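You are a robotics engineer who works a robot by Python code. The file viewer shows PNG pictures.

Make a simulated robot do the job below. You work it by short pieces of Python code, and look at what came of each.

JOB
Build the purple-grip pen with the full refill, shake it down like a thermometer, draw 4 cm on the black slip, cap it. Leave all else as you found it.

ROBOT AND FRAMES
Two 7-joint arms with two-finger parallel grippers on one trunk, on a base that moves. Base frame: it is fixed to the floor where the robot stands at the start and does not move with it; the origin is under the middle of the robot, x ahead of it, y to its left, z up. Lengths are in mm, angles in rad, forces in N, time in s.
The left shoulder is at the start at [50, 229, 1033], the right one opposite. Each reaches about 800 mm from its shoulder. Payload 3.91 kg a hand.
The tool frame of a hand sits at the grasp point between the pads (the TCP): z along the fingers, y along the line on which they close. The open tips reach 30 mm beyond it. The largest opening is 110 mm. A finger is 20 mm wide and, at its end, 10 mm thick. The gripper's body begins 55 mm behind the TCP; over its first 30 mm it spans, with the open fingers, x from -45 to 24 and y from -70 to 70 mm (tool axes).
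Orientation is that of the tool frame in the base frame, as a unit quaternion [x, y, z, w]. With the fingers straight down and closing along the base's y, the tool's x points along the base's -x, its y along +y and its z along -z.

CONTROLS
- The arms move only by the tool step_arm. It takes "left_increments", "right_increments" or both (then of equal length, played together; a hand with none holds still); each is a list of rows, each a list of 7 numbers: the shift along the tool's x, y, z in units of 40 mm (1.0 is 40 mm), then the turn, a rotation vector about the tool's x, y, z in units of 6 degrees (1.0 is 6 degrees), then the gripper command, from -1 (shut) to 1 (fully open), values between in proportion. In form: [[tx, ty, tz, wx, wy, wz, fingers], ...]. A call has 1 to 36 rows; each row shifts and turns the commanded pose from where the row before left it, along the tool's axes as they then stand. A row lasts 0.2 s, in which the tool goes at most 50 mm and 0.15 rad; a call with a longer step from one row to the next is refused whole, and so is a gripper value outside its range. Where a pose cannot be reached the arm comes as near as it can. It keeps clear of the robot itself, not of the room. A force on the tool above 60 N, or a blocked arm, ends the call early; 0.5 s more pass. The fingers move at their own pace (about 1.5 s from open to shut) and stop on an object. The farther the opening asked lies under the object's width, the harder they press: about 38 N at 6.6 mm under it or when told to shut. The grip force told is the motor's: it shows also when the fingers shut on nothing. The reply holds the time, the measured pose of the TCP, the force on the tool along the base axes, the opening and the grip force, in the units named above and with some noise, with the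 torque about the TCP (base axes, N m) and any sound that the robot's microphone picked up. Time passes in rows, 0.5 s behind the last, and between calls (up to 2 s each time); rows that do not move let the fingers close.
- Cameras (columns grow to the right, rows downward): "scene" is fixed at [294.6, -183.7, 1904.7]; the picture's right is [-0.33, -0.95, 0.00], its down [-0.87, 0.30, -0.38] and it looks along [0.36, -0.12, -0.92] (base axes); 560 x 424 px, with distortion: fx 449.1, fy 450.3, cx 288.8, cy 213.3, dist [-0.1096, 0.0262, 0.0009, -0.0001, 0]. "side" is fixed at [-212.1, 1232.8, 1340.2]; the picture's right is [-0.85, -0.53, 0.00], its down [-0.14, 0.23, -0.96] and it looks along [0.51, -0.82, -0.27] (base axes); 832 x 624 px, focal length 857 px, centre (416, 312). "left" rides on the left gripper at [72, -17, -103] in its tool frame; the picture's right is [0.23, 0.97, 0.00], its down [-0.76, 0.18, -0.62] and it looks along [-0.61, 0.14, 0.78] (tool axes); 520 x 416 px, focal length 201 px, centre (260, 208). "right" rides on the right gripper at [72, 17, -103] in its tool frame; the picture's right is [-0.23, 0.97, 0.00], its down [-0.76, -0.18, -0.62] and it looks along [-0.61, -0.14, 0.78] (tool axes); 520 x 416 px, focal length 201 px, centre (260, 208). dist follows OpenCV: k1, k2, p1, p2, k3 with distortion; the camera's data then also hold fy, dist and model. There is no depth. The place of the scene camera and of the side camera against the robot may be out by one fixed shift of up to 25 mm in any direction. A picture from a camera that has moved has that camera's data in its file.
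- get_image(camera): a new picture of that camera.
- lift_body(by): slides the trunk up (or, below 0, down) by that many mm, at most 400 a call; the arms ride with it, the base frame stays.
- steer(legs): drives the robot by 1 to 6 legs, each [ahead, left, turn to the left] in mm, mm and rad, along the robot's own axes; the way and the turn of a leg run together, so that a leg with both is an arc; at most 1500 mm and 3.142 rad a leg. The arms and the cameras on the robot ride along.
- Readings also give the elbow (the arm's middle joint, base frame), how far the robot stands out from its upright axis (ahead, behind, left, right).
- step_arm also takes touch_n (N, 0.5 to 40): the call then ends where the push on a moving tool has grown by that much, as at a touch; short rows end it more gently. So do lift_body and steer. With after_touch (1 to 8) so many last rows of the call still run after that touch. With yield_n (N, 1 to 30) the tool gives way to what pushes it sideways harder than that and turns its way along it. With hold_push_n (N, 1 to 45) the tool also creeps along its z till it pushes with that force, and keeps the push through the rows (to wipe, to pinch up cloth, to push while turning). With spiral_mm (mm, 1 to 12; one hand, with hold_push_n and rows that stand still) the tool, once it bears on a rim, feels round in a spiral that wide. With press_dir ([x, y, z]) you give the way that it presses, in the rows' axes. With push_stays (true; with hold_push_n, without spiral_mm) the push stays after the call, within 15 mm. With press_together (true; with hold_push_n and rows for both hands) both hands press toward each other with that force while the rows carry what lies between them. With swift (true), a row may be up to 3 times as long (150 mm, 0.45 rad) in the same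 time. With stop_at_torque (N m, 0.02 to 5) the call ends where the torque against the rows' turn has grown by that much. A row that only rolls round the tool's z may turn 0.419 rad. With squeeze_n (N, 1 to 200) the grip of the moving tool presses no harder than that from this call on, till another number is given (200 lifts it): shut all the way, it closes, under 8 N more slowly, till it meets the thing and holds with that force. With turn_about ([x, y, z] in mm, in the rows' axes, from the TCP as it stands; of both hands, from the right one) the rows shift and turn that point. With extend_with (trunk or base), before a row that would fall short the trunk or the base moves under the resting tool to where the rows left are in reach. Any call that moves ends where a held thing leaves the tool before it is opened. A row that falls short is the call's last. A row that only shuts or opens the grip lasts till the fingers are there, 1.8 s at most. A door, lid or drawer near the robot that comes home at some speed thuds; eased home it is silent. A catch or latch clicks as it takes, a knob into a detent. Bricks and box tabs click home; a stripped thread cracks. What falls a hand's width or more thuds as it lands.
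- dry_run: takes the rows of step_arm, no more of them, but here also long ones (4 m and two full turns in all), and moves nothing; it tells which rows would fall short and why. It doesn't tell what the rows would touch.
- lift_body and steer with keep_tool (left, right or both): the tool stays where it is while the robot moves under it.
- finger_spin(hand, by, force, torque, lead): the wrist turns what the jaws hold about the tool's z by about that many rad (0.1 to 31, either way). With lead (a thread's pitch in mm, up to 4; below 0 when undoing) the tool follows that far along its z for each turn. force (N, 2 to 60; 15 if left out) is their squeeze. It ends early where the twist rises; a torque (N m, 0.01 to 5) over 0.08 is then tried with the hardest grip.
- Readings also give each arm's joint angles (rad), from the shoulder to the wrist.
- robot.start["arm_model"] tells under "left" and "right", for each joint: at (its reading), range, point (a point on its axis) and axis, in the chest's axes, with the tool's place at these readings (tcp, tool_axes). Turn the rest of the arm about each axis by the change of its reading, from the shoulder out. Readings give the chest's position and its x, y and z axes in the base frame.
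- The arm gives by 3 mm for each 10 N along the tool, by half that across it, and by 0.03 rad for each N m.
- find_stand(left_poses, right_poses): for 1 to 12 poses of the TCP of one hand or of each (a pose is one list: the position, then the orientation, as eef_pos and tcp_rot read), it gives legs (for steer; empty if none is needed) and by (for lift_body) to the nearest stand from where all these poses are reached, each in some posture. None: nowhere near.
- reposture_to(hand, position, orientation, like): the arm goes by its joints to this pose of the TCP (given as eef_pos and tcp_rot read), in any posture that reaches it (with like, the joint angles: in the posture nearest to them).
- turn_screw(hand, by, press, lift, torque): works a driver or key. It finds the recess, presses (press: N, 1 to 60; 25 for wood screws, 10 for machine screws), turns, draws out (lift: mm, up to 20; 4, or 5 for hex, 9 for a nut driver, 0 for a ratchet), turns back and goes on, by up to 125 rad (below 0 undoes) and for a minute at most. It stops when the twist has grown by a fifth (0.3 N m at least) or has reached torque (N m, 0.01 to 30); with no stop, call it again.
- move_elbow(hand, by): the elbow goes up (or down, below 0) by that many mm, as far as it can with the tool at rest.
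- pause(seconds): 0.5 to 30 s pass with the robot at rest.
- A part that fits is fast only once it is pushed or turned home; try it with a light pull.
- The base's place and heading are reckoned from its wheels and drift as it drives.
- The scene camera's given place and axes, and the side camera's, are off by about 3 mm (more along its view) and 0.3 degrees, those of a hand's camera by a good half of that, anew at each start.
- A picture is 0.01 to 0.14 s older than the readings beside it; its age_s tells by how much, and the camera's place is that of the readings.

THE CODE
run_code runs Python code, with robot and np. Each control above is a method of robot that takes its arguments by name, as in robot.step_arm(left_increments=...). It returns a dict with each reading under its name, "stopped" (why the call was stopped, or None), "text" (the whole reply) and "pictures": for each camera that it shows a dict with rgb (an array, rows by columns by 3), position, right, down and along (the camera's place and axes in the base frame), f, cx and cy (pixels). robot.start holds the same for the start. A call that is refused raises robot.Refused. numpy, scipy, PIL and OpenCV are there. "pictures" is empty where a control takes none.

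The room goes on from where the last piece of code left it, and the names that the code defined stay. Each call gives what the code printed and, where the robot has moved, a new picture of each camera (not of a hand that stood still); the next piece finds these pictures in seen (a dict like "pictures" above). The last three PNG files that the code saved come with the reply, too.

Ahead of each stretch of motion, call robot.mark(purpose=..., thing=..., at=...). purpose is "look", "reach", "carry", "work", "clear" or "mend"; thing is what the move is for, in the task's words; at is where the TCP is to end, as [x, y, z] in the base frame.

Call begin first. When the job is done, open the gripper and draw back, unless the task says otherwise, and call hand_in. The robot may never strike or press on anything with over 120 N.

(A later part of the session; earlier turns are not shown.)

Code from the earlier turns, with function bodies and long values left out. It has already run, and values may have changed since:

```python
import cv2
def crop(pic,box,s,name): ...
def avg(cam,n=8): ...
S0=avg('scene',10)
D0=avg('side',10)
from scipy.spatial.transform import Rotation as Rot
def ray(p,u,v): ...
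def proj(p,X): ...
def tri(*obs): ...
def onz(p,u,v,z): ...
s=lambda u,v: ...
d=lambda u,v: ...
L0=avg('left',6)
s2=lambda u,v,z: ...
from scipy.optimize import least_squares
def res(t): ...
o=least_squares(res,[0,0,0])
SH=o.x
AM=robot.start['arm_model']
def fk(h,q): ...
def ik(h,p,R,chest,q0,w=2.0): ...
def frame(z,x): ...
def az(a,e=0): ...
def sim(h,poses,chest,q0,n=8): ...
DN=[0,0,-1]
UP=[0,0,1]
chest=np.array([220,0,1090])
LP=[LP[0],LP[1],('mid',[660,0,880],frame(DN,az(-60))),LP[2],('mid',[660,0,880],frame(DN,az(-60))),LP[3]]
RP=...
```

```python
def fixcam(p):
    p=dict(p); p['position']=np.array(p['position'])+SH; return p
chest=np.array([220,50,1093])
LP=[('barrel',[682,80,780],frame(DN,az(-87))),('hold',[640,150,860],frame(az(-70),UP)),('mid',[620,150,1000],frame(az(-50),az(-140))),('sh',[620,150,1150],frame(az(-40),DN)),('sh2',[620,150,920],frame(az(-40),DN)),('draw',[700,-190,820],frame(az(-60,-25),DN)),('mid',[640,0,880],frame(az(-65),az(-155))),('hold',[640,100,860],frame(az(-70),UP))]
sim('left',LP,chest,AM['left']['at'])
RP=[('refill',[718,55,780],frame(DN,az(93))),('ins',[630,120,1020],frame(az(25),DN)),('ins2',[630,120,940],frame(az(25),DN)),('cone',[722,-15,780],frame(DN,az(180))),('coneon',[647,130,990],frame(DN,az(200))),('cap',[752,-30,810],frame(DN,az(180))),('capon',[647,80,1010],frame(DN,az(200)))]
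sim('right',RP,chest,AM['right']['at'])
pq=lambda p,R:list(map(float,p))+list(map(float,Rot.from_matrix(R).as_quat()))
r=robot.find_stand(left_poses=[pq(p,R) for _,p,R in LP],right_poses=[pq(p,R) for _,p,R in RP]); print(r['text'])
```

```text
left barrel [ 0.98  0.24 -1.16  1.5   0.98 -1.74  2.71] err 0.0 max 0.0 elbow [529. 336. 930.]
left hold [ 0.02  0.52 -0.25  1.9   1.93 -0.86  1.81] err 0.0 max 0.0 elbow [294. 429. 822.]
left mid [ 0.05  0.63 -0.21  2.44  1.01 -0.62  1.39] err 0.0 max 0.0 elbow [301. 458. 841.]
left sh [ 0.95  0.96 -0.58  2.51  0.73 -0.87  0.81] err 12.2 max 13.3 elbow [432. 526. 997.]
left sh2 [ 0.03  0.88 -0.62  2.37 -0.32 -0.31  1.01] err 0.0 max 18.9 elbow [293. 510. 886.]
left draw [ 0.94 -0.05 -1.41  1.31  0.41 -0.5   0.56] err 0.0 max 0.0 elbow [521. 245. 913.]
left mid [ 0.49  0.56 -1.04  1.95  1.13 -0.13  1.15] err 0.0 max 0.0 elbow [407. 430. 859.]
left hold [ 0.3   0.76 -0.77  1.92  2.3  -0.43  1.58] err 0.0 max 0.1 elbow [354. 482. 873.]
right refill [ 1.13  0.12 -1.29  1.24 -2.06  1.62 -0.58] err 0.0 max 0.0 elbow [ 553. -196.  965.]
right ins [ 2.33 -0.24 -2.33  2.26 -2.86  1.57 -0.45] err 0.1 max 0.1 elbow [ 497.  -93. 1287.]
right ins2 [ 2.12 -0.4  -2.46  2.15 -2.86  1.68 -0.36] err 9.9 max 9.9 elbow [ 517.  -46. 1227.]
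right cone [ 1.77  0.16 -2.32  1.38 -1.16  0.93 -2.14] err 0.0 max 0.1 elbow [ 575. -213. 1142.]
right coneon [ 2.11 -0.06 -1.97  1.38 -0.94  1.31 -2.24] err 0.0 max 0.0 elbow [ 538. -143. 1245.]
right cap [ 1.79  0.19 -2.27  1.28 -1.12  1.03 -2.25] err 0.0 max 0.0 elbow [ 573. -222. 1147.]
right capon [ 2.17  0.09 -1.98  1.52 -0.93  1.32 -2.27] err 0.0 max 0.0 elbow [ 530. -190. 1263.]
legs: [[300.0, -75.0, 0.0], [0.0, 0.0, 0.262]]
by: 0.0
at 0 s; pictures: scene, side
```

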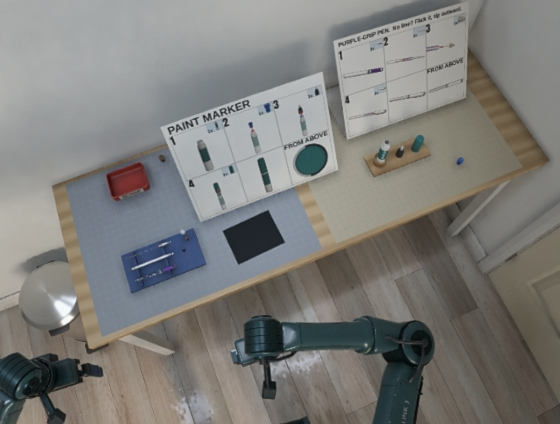

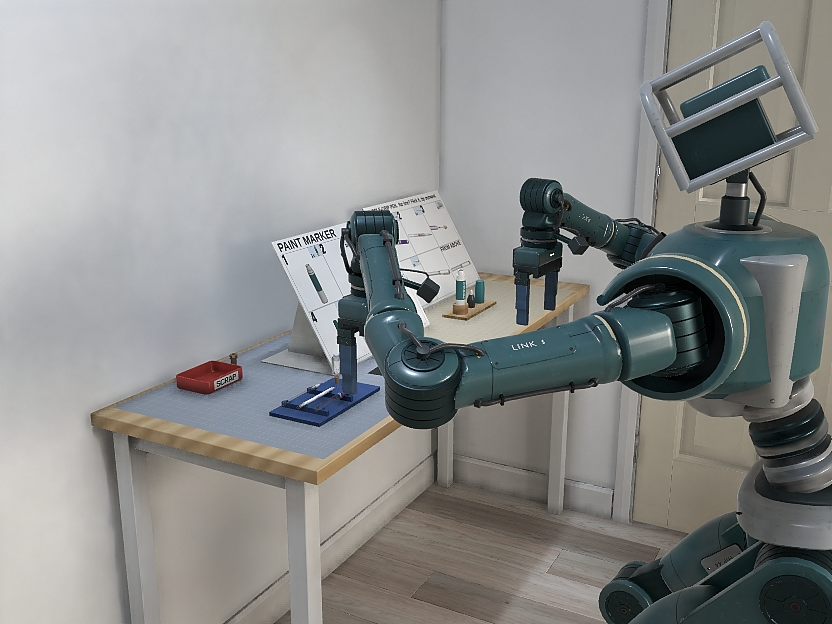

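```python
ST=robot.start
def pose(h,r=None):
    r=r or ST
    return np.array(r[h+'_eef_pos'],float),Rot.from_quat(r[h+'_tcp_rot']).as_matrix()
def g_of(w): return float(np.clip(w/55-1,-1,1))
def row(p0,R0,p1,R1,g):
    return list(map(float,np.r_[R0.T@(p1-p0)/40,np.degrees(Rot.from_matrix(R0.T@R1).as_rotvec())/6,g]))
def dry(h,poses,off=np.zeros(3)):
    p0,R0=pose(h); rows=[]
    for _,p,R in poses:
        p=np.array(p,float)-off; rows.append(row(p0,R0,p,R,-0.5)); p0,R0=p,R
    try:
        r=robot.dry_run(**{h+'_increments':rows}); print(h,r['text'])
    except Exception as e: print('refused',e)
off=np.array([220,50,60])
for a in (65,80,95):
    z=az(a)
    RP=[('refill',[718,55,780],frame(DN,az(93))),('up',[718,40,840],frame(DN,az(93))),('ins',np.array([650,130,1020])-20*z,frame(z,DN)),('ins2',np.array([650,130,940])-20*z,frame(z,DN)),('back',np.array([650,130,940])-80*z,frame(z,DN)),('cone',[722,-15,780],frame(DN,az(180))),('coneon',[650,130,990],frame(DN,az(200))),('cap',[752,-30,810],frame(DN,az(180))),('capon',[647,80,1010],frame(DN,az(200)))]
    print(a); sim('right',RP[:7],chest,AM['right']['at']); dry('right',RP,off)
LP=[('barrel',[682,80,780],frame(DN,az(-87))),('up',[682,80,830],frame(DN,az(-87))),('hold',[636,144,860],frame(az(-45),UP)),('mid',[660,120,980],frame(az(-45),az(-135))),('sh',[680,100,1150],frame(az(-45),DN)),('sh2',[680,100,920],frame(az(-45),DN)),('draw',[700,-190,820],frame(az(-60,-25),DN)),('mid',[640,0,880],frame(az(-65),az(-155))),('hold',[640,100,860],frame(az(-70),UP))]
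sim('left',LP,chest,AM['left']['at']); dry('left',LP,off)
```

```text
65
right refill [ 1.13  0.12 -1.29  1.24 -2.06  1.62 -0.58] err 0.0 max 0.0 elbow [ 553. -196.  965.]
right up [ 1.2   0.17 -1.23  1.34 -1.99  1.74 -0.55] err 0.0 max 0.0 elbow [ 561. -213.  989.]
right ins [ 0.66  0.46 -0.85  2.16 -2.37  0.55 -3.  ] err 0.1 max 14.5 elbow [ 455. -302.  876.]
right ins2 [ 0.6   0.54 -1.03  2.06 -2.46  0.27 -3.  ] err 0.0 max 0.0 elbow [ 434. -325.  873.]
right back [ 0.56  0.77 -1.02  2.2  -2.41  0.18 -2.99] err 0.0 max 0.0 elbow [ 404. -382.  899.]
right cone [ 0.91  0.22 -0.96  1.38 -2.3   1.8  -2.27] err 0.0 max 0.0 elbow [ 520. -230.  915.]
right coneon [ 1.43 -0.09 -1.1   1.37 -1.83  2.01 -2.12] err 0.0 max 0.0 elbow [ 575. -134. 1058.]
right right hand would fall short: row 3, 4, 5, 6 (row 3: joint 5 at its end (1 is at the shoulder); short by 78.0 mm and 1.065 rad; another posture of the arm reaches the last pose; with extend_with the robot looks for a place from which the rows are in reach)
80
right refill [ 1.13  0.12 -1.29  1.24 -2.06  1.62 -0.58] err 0.0 max 0.0 elbow [ 553. -196.  965.]
right up [ 1.2   0.17 -1.23  1.34 -1.99  1.74 -0.55] err 0.0 max 0.0 elbow [ 561. -213.  989.]
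right ins [ 1.37  0.69 -1.58  1.99 -2.76 -0.11 -2.16] err 0.0 max 3.8 elbow [ 517. -361. 1042.]
right ins2 [ 1.14  0.66 -1.55  1.89 -2.84 -0.19 -2.29] err 0.0 max 0.0 elbow [ 504. -353.  985.]
right back [ 1.15  0.85 -1.59  1.98 -2.85 -0.3  -2.27] err 0.0 max 0.0 elbow [ 471. -398. 1004.]
right cone [ 1.55  0.29 -1.95  1.38 -1.51  1.19 -2.07] err 0.0 max 0.0 elbow [ 572. -251. 1080.]
right coneon [ 1.88 -0.   -1.67  1.37 -1.25  1.54 -2.14] err 0.0 max 0.0 elbow [ 566. -159. 1184.]
right right hand would fall short: row 3 (row 3: joint 5 at its end (1 is at the shoulder); short by 88.0 mm and 1.274 rad; another posture of the arm reaches the last pose; with extend_with the robot looks for a place from which the rows are in reach)
95
right refill [ 1.13  0.12 -1.29  1.24 -2.06  1.62 -0.58] err 0.0 max 0.0 elbow [ 553. -196.  965.]
right up [ 1.2   0.17 -1.23  1.34 -1.99  1.74 -0.55] err 0.0 max 0.0 elbow [ 561. -213.  989.]
right ins [ 0.94  0.51 -0.98  1.77 -0.9   0.71  2.07] err 0.0 max 0.0 elbow [ 501. -315.  937.]
right ins2 [ 0.77  0.47 -0.97  1.67 -0.89  0.76  1.84] err 0.0 max 0.0 elbow [ 475. -305.  897.]
right back [ 0.72  0.6  -0.88  1.7  -0.8   0.87  1.79] err 0.0 max 0.0 elbow [ 454. -341.  902.]
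right cone [ 1.77  0.22 -2.57  1.25 -0.26  0.7   3.  ] err 112.9 max 112.9 elbow [ 572. -235. 1138.]
right coneon [ 2.68 -0.33 -2.57  1.68  0.26  0.72  3.  ] err 79.8 max 114.5 elbow [ 415.  -69. 1345.]
right every row is in reach
left barrel [ 0.98  0.24 -1.16  1.5   0.98 -1.74  2.71] err 0.0 max 0.0 elbow [529. 336. 930.]
left up [ 1.05  0.24 -1.11  1.55  1.04 -1.84  2.74] err 0.0 max 0.0 elbow [540. 335. 949.]
left hold [-0.04  0.73 -0.56  2.14  0.86 -0.08  2.86] err 0.0 max 0.0 elbow [277. 478. 855.]
left mid [ 0.38  0.81 -0.69  2.32  0.25 -0.42  2.2 ] err 0.0 max 0.0 elbow [368. 495. 892.]
left sh [ 1.42  0.92 -1.18  2.3   0.48 -0.64  1.12] err 0.0 max 0.0 elbow [ 471.  514. 1070.]
left sh2 [ 0.53  0.82 -1.02  2.14 -0.41 -0.32  1.27] err 0.0 max 0.0 elbow [393. 493. 905.]
left draw [ 1.13 -0.04 -1.66  1.31  0.29 -0.44  0.98] err 0.0 max 0.0 elbow [548. 247. 959.]
left mid [ 0.57  0.6  -1.13  1.95  0.76 -0.07  1.57] err 0.0 max 0.0 elbow [420. 439. 873.]
left hold [ 1.62  0.68 -2.5   1.92  1.43  0.86  3.  ] err 0.5 max 0.5 elbow [ 519.  464. 1090.]
left every row is in reach
at 0 s; pictures: scene, side
```

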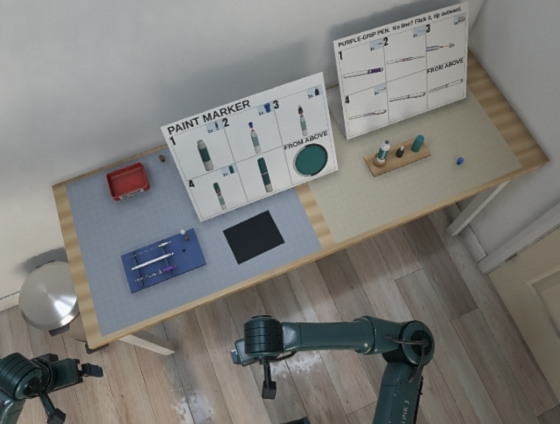

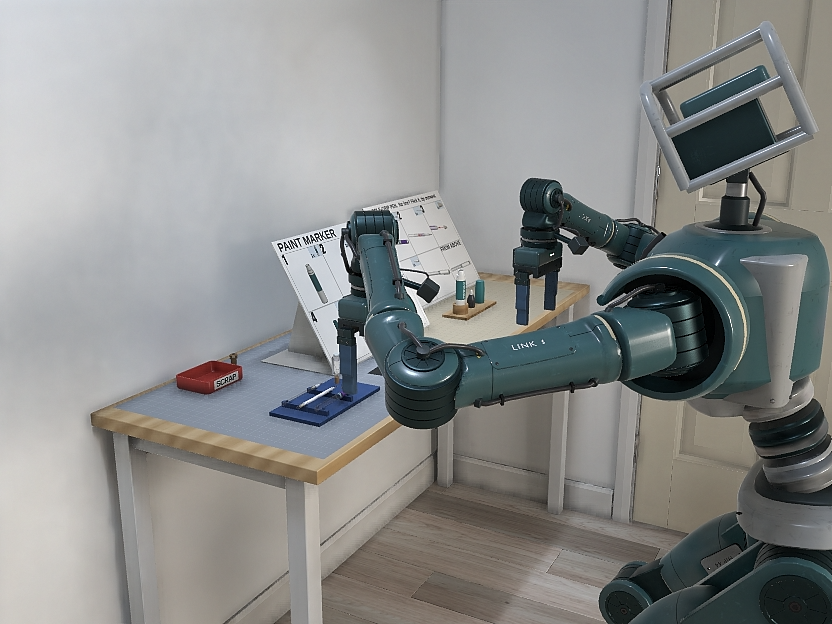

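```python
for a in (-15,-30):
    z=az(a); ax=az(a-90); H=np.array([700,170,870.])
    LP=[('barrel',[682,80,780],frame(DN,az(-87))),('up',[682,80,830],frame(DN,az(-87))),('lev',H-22*z,frame(z,ax)),('hold',[660,120,850],frame(az(-60),UP)),('mid',[660,120,980],frame(az(-45),az(-135))),('sh',[680,100,1150],frame(az(-45),DN)),('sh2',[680,100,920],frame(az(-45),DN)),('draw',[700,-190,820],frame(az(-60,-25),DN)),('mid',[640,0,880],frame(az(-65),az(-155))),('hold',[640,100,860],frame(az(-70),UP))]
    sim('left',LP[:5],chest,AM['left']['at']); dry('left',LP,off)
    RP=[('refill',[718,55,780],frame(DN,az(93))),('up',[718,50,830],frame(DN,az(93))),('ins',H+ax*160+[0,0,22],frame(DN,-ax)),('ins2',H+ax*77+[0,0,22],frame(DN,-ax)),('cone',[722,-15,780],frame(DN,az(180))),('coneon',[670,100,990],frame(DN,az(200))),('cap',[752,-30,810],frame(DN,az(180))),('capon',[647,80,1010],frame(DN,az(200)))]
    sim('right',RP[:6],chest,AM['right']['at']); dry('right',RP,off)
```

```text
left barrel [ 0.98  0.24 -1.16  1.5   0.98 -1.74  2.71] err 0.0 max 0.0 elbow [529. 336. 930.]
left up [ 1.05  0.24 -1.11  1.55  1.04 -1.84  2.74] err 0.0 max 0.0 elbow [540. 335. 949.]
left lev [ 0.19  0.73 -0.87  2.17 -0.87 -0.76  3.  ] err 0.1 max 0.1 elbow [327. 474. 858.]
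left hold [ 0.94  0.95 -1.65  1.92  1.14  0.4   3.  ] err 0.2 max 0.2 elbow [428. 520. 977.]
left mid [ 1.5   1.   -1.95  2.32  2.39  0.65  0.5 ] err 0.0 max 0.1 elbow [ 451.  530. 1073.]
left every row is in reach
right refill [ 1.13  0.12 -1.29  1.24 -2.06  1.62 -0.58] err 0.0 max 0.0 elbow [ 553. -196.  965.]
right up [ 1.19  0.14 -1.25  1.31 -2.    1.72 -0.55] err 0.0 max 0.0 elbow [ 560. -204.  985.]
right ins [ 1.18  0.29 -1.13  1.69 -1.92  1.92 -0.05] err 0.0 max 0.0 elbow [ 553. -250.  987.]
right ins2 [ 1.25  0.04 -1.18  1.39 -1.97  1.87 -0.08] err 0.0 max 0.0 elbow [ 567. -171. 1002.]
right cone [ 1.2   0.33 -1.42  1.38 -1.92  1.53 -2.12] err 0.0 max 0.0 elbow [ 551. -261.  988.]
right coneon [ 1.55  0.04 -1.25  1.38 -1.66  1.88 -2.17] err 0.0 max 0.0 elbow [ 581. -173. 1092.]
right every row is in reach
left barrel [ 0.98  0.24 -1.16  1.5   0.98 -1.74  2.71] err 0.0 max 0.0 elbow [529. 336. 930.]
left up [ 1.05  0.24 -1.11  1.55  1.04 -1.84  2.74] err 0.0 max 0.0 elbow [540. 335. 949.]
left lev [ 0.11  0.81 -0.69  2.12 -0.77 -0.33  3.  ] err 0.1 max 0.1 elbow [309. 494. 872.]
left hold [ 0.95  0.95 -1.65  1.92  1.14  0.4   3.  ] err 0.2 max 0.2 elbow [428. 520. 977.]
left mid [ 1.5   1.   -1.96  2.32  2.39  0.65  0.5 ] err 0.0 max 0.1 elbow [ 451.  530. 1073.]
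left every row is in reach
right refill [ 1.13  0.12 -1.29  1.24 -2.06  1.62 -0.58] err 0.0 max 0.0 elbow [ 553. -196.  965.]
right up [ 1.19  0.14 -1.25  1.31 -2.    1.72 -0.55] err 0.0 max 0.0 elbow [ 560. -204.  985.]
right ins [ 1.13  0.25 -1.11  1.81 -1.94  1.98  0.33] err 0.0 max 0.0 elbow [ 549. -238.  970.]
right ins2 [ 1.21  0.02 -1.16  1.45 -2.    1.9   0.24] err 0.0 max 0.0 elbow [ 563. -166.  992.]
right cone [ 1.21  0.33 -1.42  1.38 -1.91  1.53 -2.12] err 0.0 max 0.0 elbow [ 551. -261.  989.]
right coneon [ 1.55  0.04 -1.26  1.38 -1.66  1.87 -2.17] err 0.0 max 0.0 elbow [ 581. -173. 1092.]
right every row is in reach
at 0 s; pictures: scene, side
```

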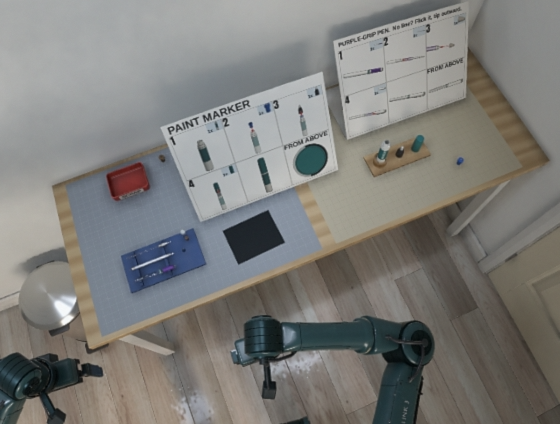

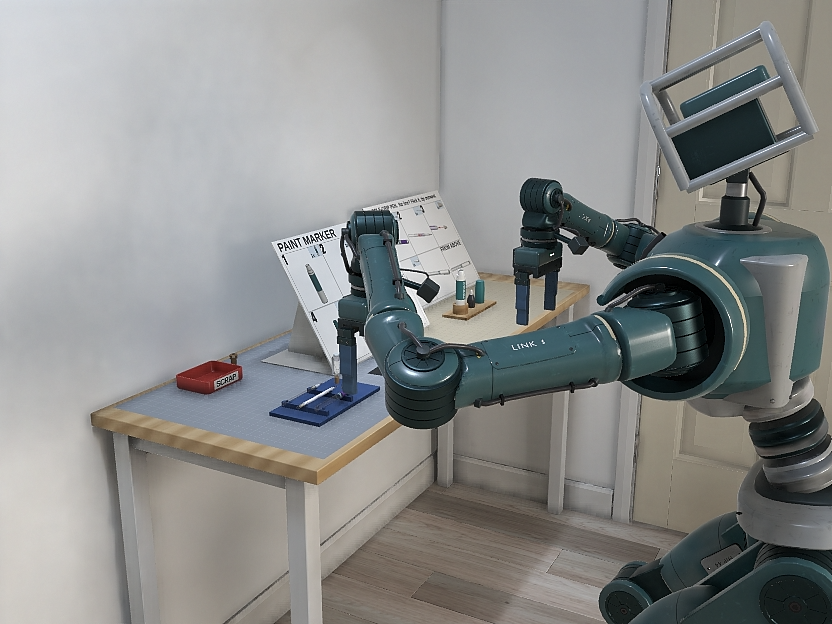

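```python
def show(r,hs=('left','right')):
    global ST
    if 'left_eef_pos' in r: ST=r
    print('t',r.get('time_s'),'stopped',r.get('stopped'))
    for h in hs:
        print(' ',h,r[h+'_eef_pos'],r[h+'_tcp_rot'],'F',r[h+'_contact_force'],'T',r[h+'_wrist_torque'],'w',r[h+'_gripper_width'],'gf',r[h+'_grip_force'],'q',r[h+'_joint angles'])
    for k in r:
        if k not in robot.start: print('  *',k,r[k])
    known=set(robot.start.keys())
    for l in r['text'].splitlines():
        if l.split(':')[0] not in r: print('  >',l)
robot.mark(purpose='reach',thing='purple-grip pen barrel',at=[682,80,780])
r=robot.lift_body(by=60,keep_tool='both'); show(r)
r=robot.steer(legs=[[220,46,0]]); show(r); print(r['robot x, y, heading'],r['chest position'],r['stands out'])
```

```text
t 1.7 stopped None
  left [457.7, 266.6, 932.1] [-0.001, 1.0, 0.001, 0.0] F [0.4, -0.5, 0.2] T [0.01, 0.01, -0.04] w 110.1 gf 0.0 q [1.215, 0.902, -1.009, 1.803, 1.414, -1.888, 0.813]
  right [386.5, -154.7, 938.6] [0.0, 1.0, 0.002, 0.0] F [0.1, -0.4, 0.3] T [-0.01, 0.02, 0.01] w 110.1 gf 0.1 q [1.297, 0.726, -1.126, 2.065, -1.634, 1.894, -1.859]
t 3.6 stopped None
  left [672.2, 315.4, 930.1] [-0.002, 1.0, 0.001, 0.0] F [-0.7, 0.1, 0.3] T [-0.02, 0.03, -0.03] w 110.1 gf 0.2 q [1.216, 0.901, -1.009, 1.803, 1.414, -1.888, 0.813]
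  right [603.7, -105.6, 939.8] [-0.001, 1.0, 0.002, 0.0] F [0.3, 0.4, 0.1] T [-0.04, 0.01, -0.01] w 110.1 gf 0.1 q [1.297, 0.724, -1.126, 2.063, -1.632, 1.894, -1.859]
[213.3, 48.3, -0.0] [216.6, 47.0, 1091.7] [506.0, 295.0, 534.0, 490.0]
at 4 s; pictures: scene, right, left, side
```

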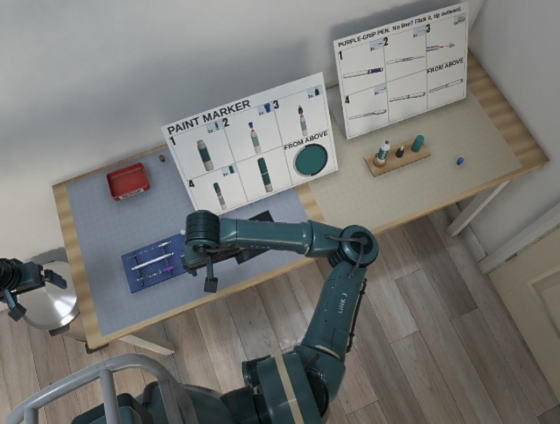

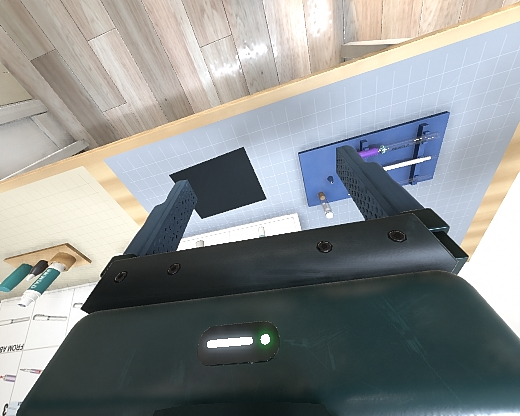

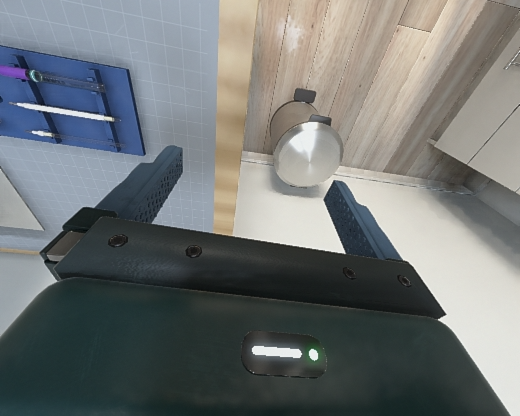

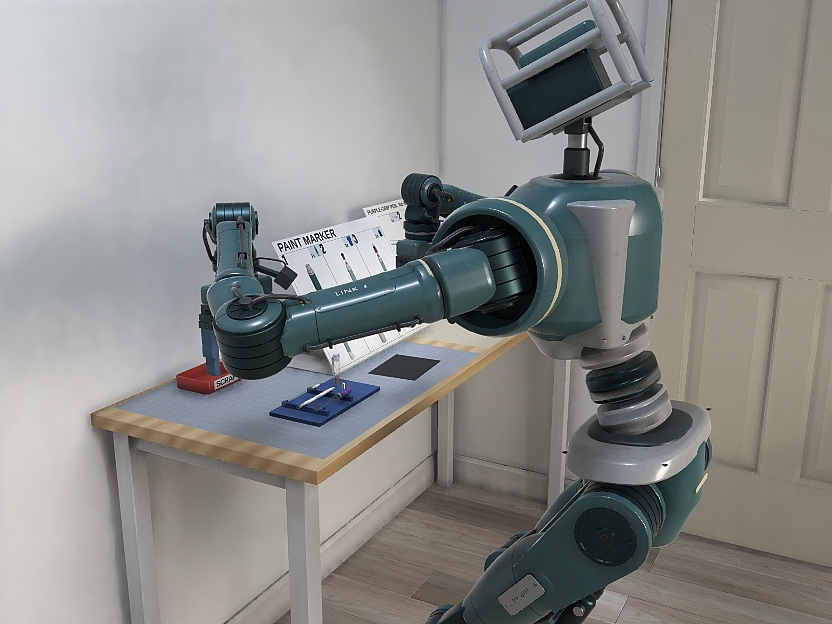

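```python
L1=avg('left',6); R1=avg('right',6); D1=avg('side',6)
crop(L1,(0,35,160,165),8,'a.png')
crop(R1,(290,100,460,230),8,'b.png')
crop(D1,(305,345,385,415),14,'c.png')
print(L1['position'],R1['position'])
```

```text
[ 599.8  298.2 1033.8] [ 529.9  -89.7 1041.3]
at 4 s; pictures: a.png, b.png, c.png
```

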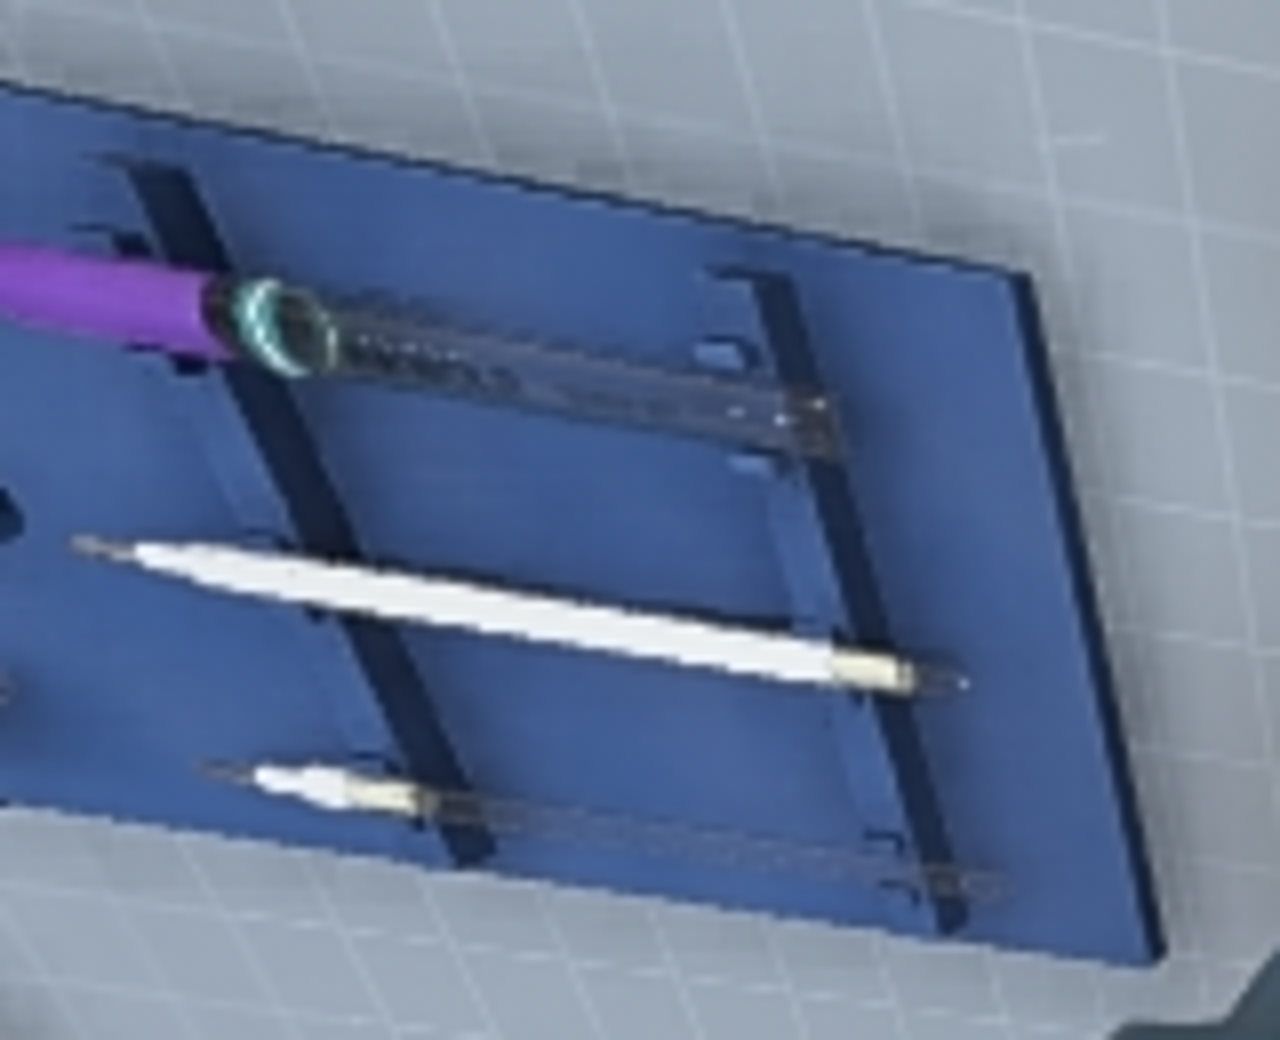

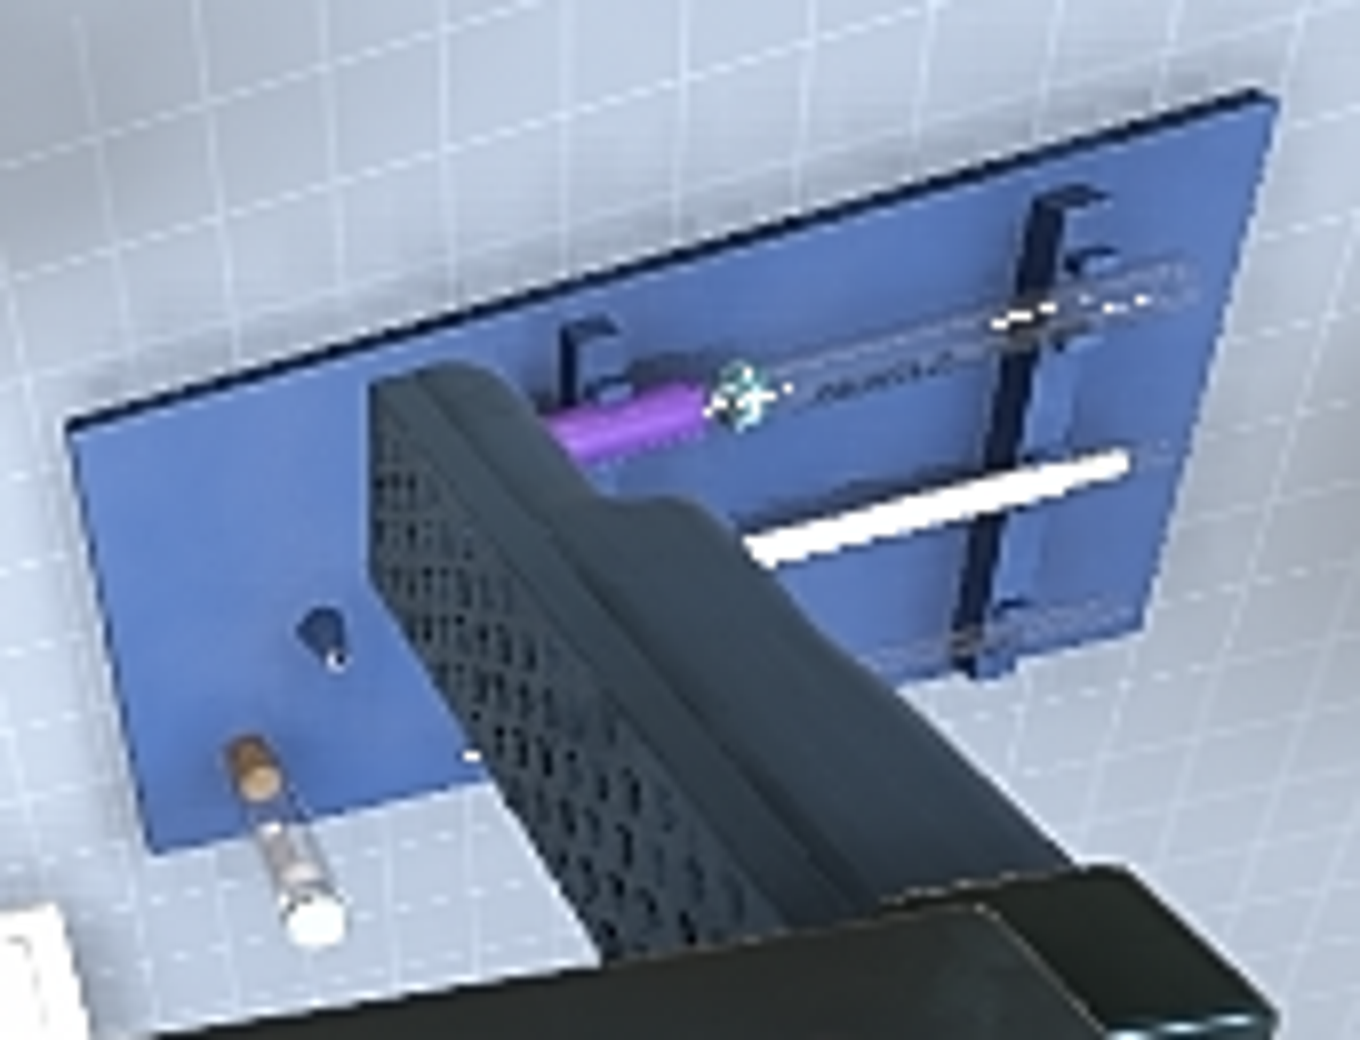

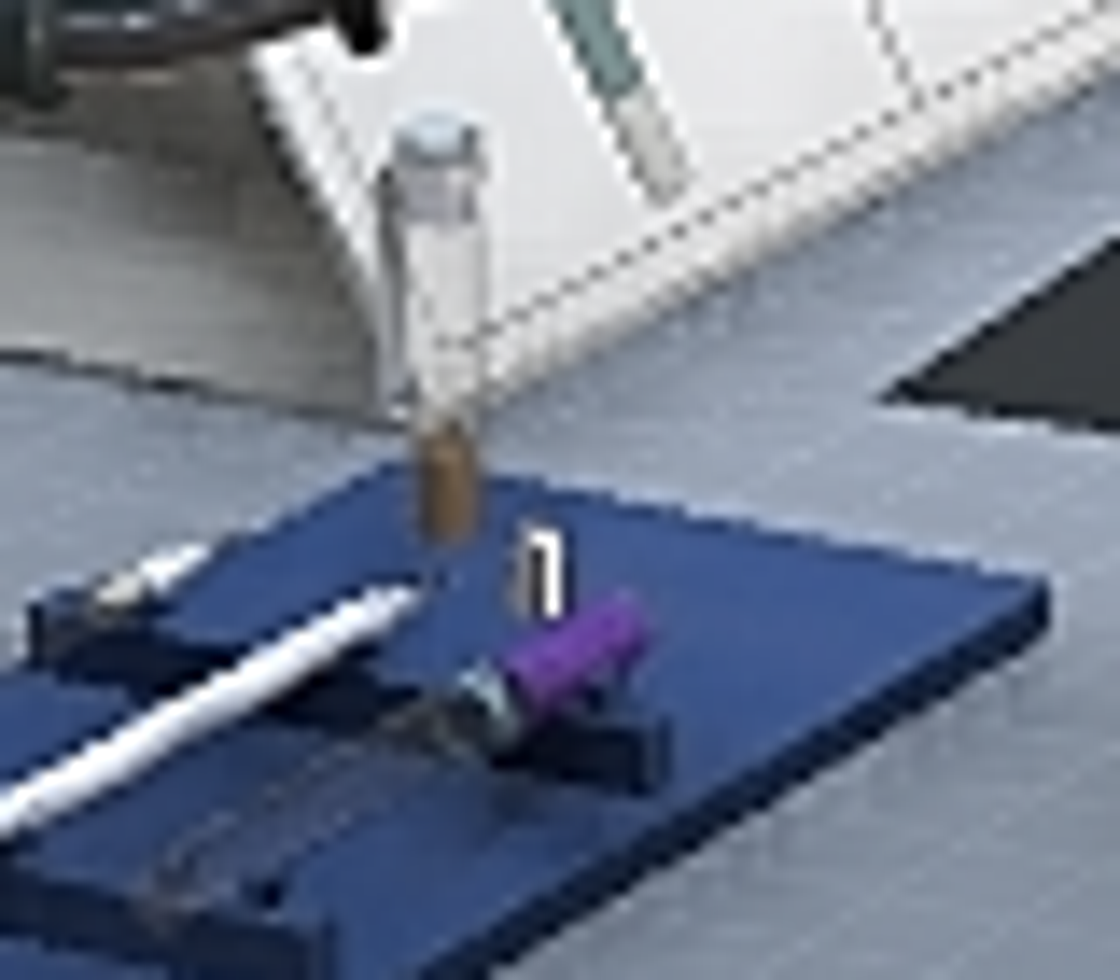

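```python
l=lambda u,v:(L1,0+u/8,35+v/8)
rr=lambda u,v:(R1,290+u/8,100+v/8)
print('tray nl',tri(l(1010,275),rr(1280,100)))
print('tray fl',tri(l(1153,965),rr(1143,628)))
print('ring',tri(l(285,328),rr(742,397)))
print('purple rear',tri(l(238,318),rr(700,408)))
print('barrel rear',tri(l(815,425),rr(1180,282)))
print('follower rear',tri(l(912,676),rr(1120,462)))
print('refill rear',tri(l(955,682),rr(1165,452)))
print('rail near',tri(l(750,277),rr(1108,197)), tri(l(128,168),rr(620,330)))
print('cone base',onz(*rr(321,630),749),'top',onz(*rr(338,662),762),'peg',onz(*rr(250,757),749),'captop',onz(*rr(317,920),810))
print('refill tip',onz(*l(70,543),762),'tray nr',onz(*rr(66,437),749),'fr',onz(*rr(150,855),749))
```

```text
tray nl (array([655.34, 148.6 , 745.43]), [0.0, 0.0])
tray fl (array([763.75, 156.66, 745.77]), [0.6, 0.6])
ring (array([681.54,  57.32, 763.2 ]), [0.6, 0.6])
purple rear (array([682.19,  50.59, 762.43]), [0.3, 0.3])
barrel rear (array([676.8 , 127.54, 763.56]), [0.9, 0.9])
follower rear (array([713.26, 130.88, 758.67]), [0.5, 0.5])
refill rear (array([712.41, 137.89, 759.43]), [0.4, 0.4])
rail near (array([662.  , 117.47, 755.12]), [0.3, 0.3]) (array([667.6 ,  37.97, 755.76]), [0.8, 0.8])
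cone base [722.41 -13.39 749.  ] top [722.21 -13.52 762.  ] peg [751.8  -29.06 749.  ] captop [746.49 -30.77 810.  ]
refill tip [721.22  11.71 762.  ] tray nr [667.97 -60.66 749.  ] fr [774.65 -52.7  749.  ]
at 4 s; pictures: none, as the robot has not moved
```

```python
from scipy.spatial.transform import Slerp
from scipy.ndimage import gaussian_filter1d
GW={'left':110,'right':110}
def plan(h,wps,w=None,n=None,vmax=42,amax=0.135,smooth=0.06,start=None,wspan=(0,1)):
    p0,R0=start or pose(h)
    Ps=[p0]+[np.array(p,float) for p,_ in wps]; Rs=[R0]+[R for _,R in wps]
    seg=[max(np.linalg.norm(Ps[i+1]-Ps[i])/vmax,Rot.from_matrix(Rs[i].T@Rs[i+1]).magnitude()/amax,1e-3) for i in range(len(wps))]
    T=np.r_[0,np.cumsum(seg)]; L=T[-1]; T=T/L
    u=np.linspace(0,1,401)
    PP=np.stack([np.interp(u,T,[p[k] for p in Ps]) for k in range(3)],1)
    Q=Slerp(T,Rot.from_matrix(Rs))(u).as_quat()
    for i in range(1,len(Q)):
        if Q[i]@Q[i-1]<0: Q[i]*=-1
    X=np.c_[PP,Q]
    if len(wps)>1 and smooth:
        E=np.r_[2*X[0]-X[:0:-1],X,2*X[-1]-X[-2::-1]]
        X=gaussian_filter1d(E,smooth*400,axis=0)[400:801]
    if n is None: n=int(np.ceil(L))+2
    k=np.arange(n)+.5; v=np.minimum(1,np.minimum(k,n-k)/2); sfrac=np.cumsum(v)/v.sum()
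    w0=GW[h]; w=w0 if w is None else w
    rows=[];pp,RR=p0,R0
    for s_ in sfrac:
        x=np.array([np.interp(s_,u,X[:,j]) for j in range(7)])
        p1=x[:3];R1_=Rot.from_quat(x[3:]).as_matrix()
        f=np.clip((s_-wspan[0])/(wspan[1]-wspan[0]),0,1)
        rows.append(row(pp,RR,p1,R1_,g_of(w0+(w-w0)*f)));pp,RR=p1,R1_
    return rows
def run(left=None,right=None,check=True,quiet=False,**kw):
    a={}
    n=max(len(left or []),len(right or []))
    for h,rows in(('left',left),('right',right)):
        if rows:
            rows=list(rows)+[[0,0,0,0,0,0,rows[-1][6]]]*(n-len(rows)); a[h+'_increments']=rows
    if check:
        t=robot.dry_run(**a)['text']
        if 'short' in t: print('NOT RUN:',t); return None
    r=robot.step_arm(**a,**kw)
    for k,rows in a.items(): GW[k.split('_')[0]]=(rows[-1][6]+1)*55
    show(r,[k.split('_')[0] for k in a] if quiet else ('left','right')); return r
RB=frame(DN,az(-86.5))
robot.mark(purpose='reach',thing='purple-grip pen barrel',at=[680,78,783])
r=run(left=plan('left',[([680,85,860],RB),([680,78,818],RB)],w=32,wspan=(0,.7)))
L2=avg('left',6)
crop(L2,(160,0,400,240),5,'a.png')
```

```text
t 7.4 stopped None
  left [679.8, 77.7, 820.9] [0.727, -0.686, -0.001, -0.001] F [0.1, 0.1, 0.1] T [0.03, -0.02, 0.03] w 31.8 gf 0.1 q [1.171, 0.281, -1.3, 1.529, 1.178, -1.702, 2.798]
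  right [604.1, -105.6, 940.0] [-0.001, 1.0, 0.002, 0.0] F [-0.2, -0.4, 0.0] T [0.02, -0.01, 0.01] w 110.1 gf 0.1 q [1.297, 0.726, -1.126, 2.065, -1.634, 1.892, -1.859]
  * left joints allow a turn about the tool's z of [5.76, -0.349]
at 7 s; pictures: scene, left, side, a.png
```

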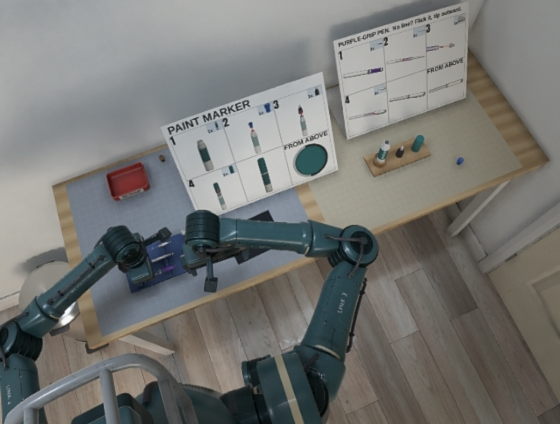

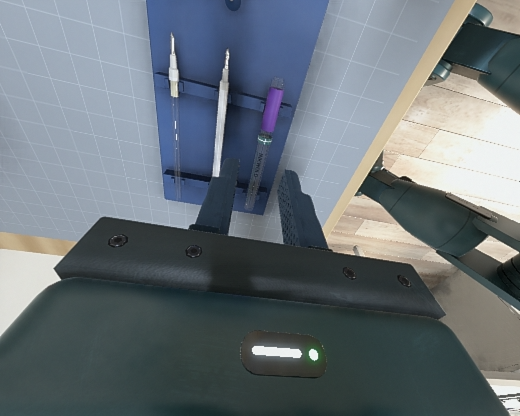

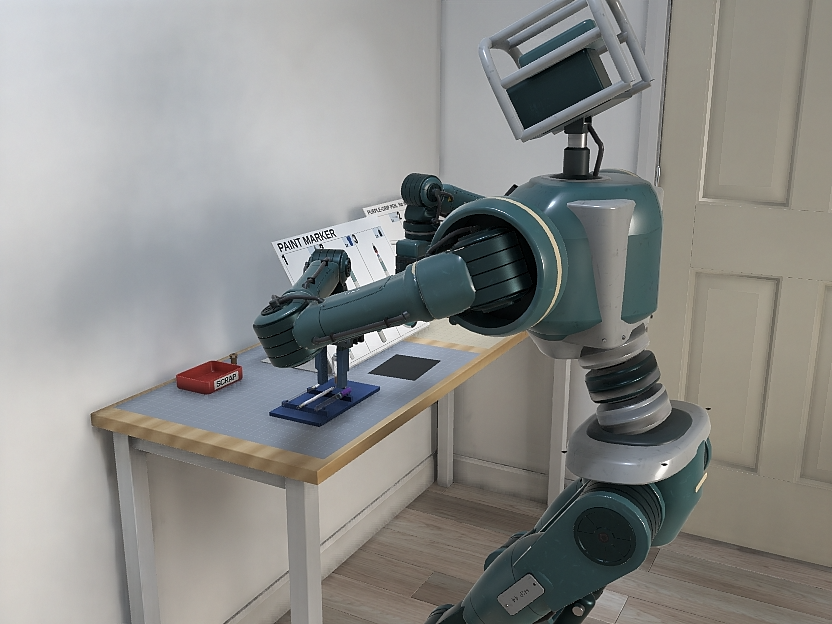

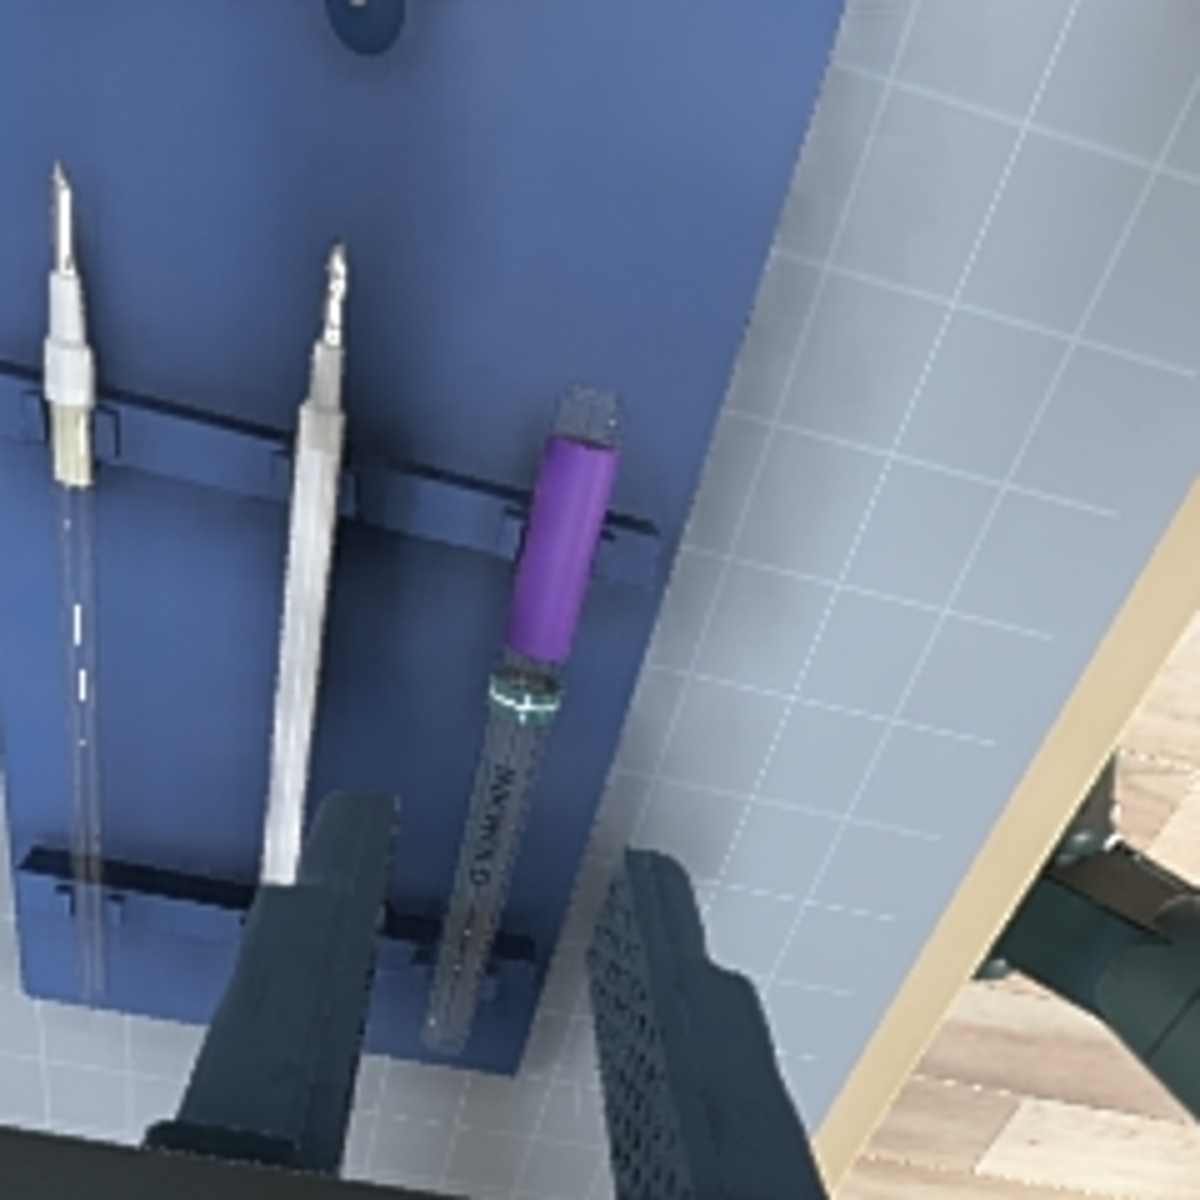

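```python
m=lambda u,v:(L2,160+u/5,v/5)
print('tray nl',tri(l(1010,275),rr(1280,100),m(517,1076)),tri(l(1010,275),m(517,1076)))
print('tray fl',tri(l(1153,965),rr(1143,628),m(22,993)),tri(l(1153,965),m(22,993)))
print('ring',tri(l(285,328),rr(742,397),m(524,697)),tri(l(285,328),m(524,697)))
print('refill tip',tri(l(70,543),m(340,238)),'shoulder',tri(l(135,553),m(329,345)))
print('empty follower',tri(l(418,797),m(74,484)))
for nm,uv,z in [('mouth',(592,388),762),('purple f',(584,440),762),('pl',(549,436),762),('pr',(619,450),762),('ring',(524,697),762),('rear',(442,1042),762),('rtip',(340,238),760),('r1',(321,412),760),('r1l',(300,410),760),('r1r',(343,416),760),('r2',(279,880),760),('cone',(365,8),747),('conel',(325,0),747),('coner',(404,12),747)]:
    print(nm,onz(*m(*uv),z))
for i in range(4):
    r=robot.get_image(camera='left'); print(r.keys() if i==0 else '',r.get('left_eef_pos'),r.get('time_s'),r['pictures']['left']['position'],r['pictures']['left']['along'].tolist())
print(L2['position'])
```

```text
tray nl (array([654.69, 148.92, 746.77]), [0.6, 1.1, 1.2]) (array([654.47, 149.56, 747.62]), [0.5, 0.5])
tray fl (array([763.84, 157.01, 746.42]), [0.3, 1.2, 1.0]) (array([763.95, 157.16, 747.38]), [0.3, 0.3])
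ring (array([681.17,  57.95, 763.91]), [0.7, 1.0, 0.9]) (array([681.25,  58.58, 765.06]), [0.3, 0.3])
refill tip (array([721.  ,  10.59, 761.03]), [0.6, 0.6]) shoulder (array([719.73,  21.76, 763.11]), [0.3, 0.3])
empty follower (array([751.76,  48.41, 762.26]), [0.1, 0.1])
mouth [684.29  16.41 762.  ]
purple f [683.29  22.52 762.  ]
pl [688.14  23.45 762.  ]
pr [678.14  22.28 762.  ]
ring [680.57  59.52 762.  ]
rear [675.46 133.13 762.  ]
rtip [720.49  10.44 760.  ]
r1 [719.47  29.96 760.  ]
r1l [722.33  30.55 760.  ]
r1r [716.43  29.56 760.  ]
r2 [713.86 105.81 760.  ]
cone [723.26 -12.01 747.  ]
conel [728.15 -11.29 747.  ]
coner [718.53 -13.04 747.  ]
dict_keys(['stopped', 'text', 'taken', 'pictures']) None None [700.9   4.5 924.5] [-0.177, 0.5992, -0.7808]
 None None [700.9   4.5 924.5] [-0.177, 0.5992, -0.7808]
 None None [700.9   4.5 924.5] [-0.177, 0.5992, -0.7808]
 None None [700.9   4.5 924.5] [-0.177, 0.5992, -0.7808]
[700.9   4.5 924.5]
at 7 s; pictures: none, as the robot has not moved
```

```python
CMD={'left':(np.array([679.8,77.6,820.9]),RB),'right':(np.array([603.6,-105.8,939.6]),pose('right')[1])}
def mv(h,wps,**kw):
    rows=plan(h,wps,start=CMD[h],**kw); PEND[h]=(np.array(wps[-1][0],float),wps[-1][1]); return rows
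PEND={}
def go(left=None,right=None,**kw):
    r=run(left,right,**kw)
    if r is not None:
        for h in list(PEND):
            CMD[h]=PEND[h] if not r['stopped'] else pose(h)
            p,R=pose(h); print('   err',h,p-PEND[h][0],np.degrees(Rot.from_matrix(R@PEND[h][1].T).as_rotvec()))
    PEND.clear(); return r
def grip(w,n=1): return [[0,0,0,0,0,0,g_of(w)]]*n
robot.mark(purpose='reach',thing='purple-grip pen barrel',at=[680,78,782])
r=go(left=mv('left',[([679.7,78.5,782],RB)],w=24,n=5)+grip(0),squeeze_n=35,quiet=True)
L3=avg('left',6)
crop(L3,(180,0,380,240),5,'a.png'); print(L3['position'])
```

```text
t 9.6 stopped None
  left [680.0, 77.4, 781.6] [0.727, -0.687, 0.003, 0.002] F [0.7, 0.5, -0.4] T [-0.02, -0.02, 0.02] w 10.0 gf 37.9 q [1.107, 0.279, -1.328, 1.492, 1.119, -1.627, 2.772]
  * left joints allow a turn about the tool's z of [5.76, -0.524]
   err left [ 0.3 -1.1 -0.4] [-0.4  -0.09 -0.26]
[700.3   6.5 883.1]
at 10 s; pictures: scene, left, side, a.png
```

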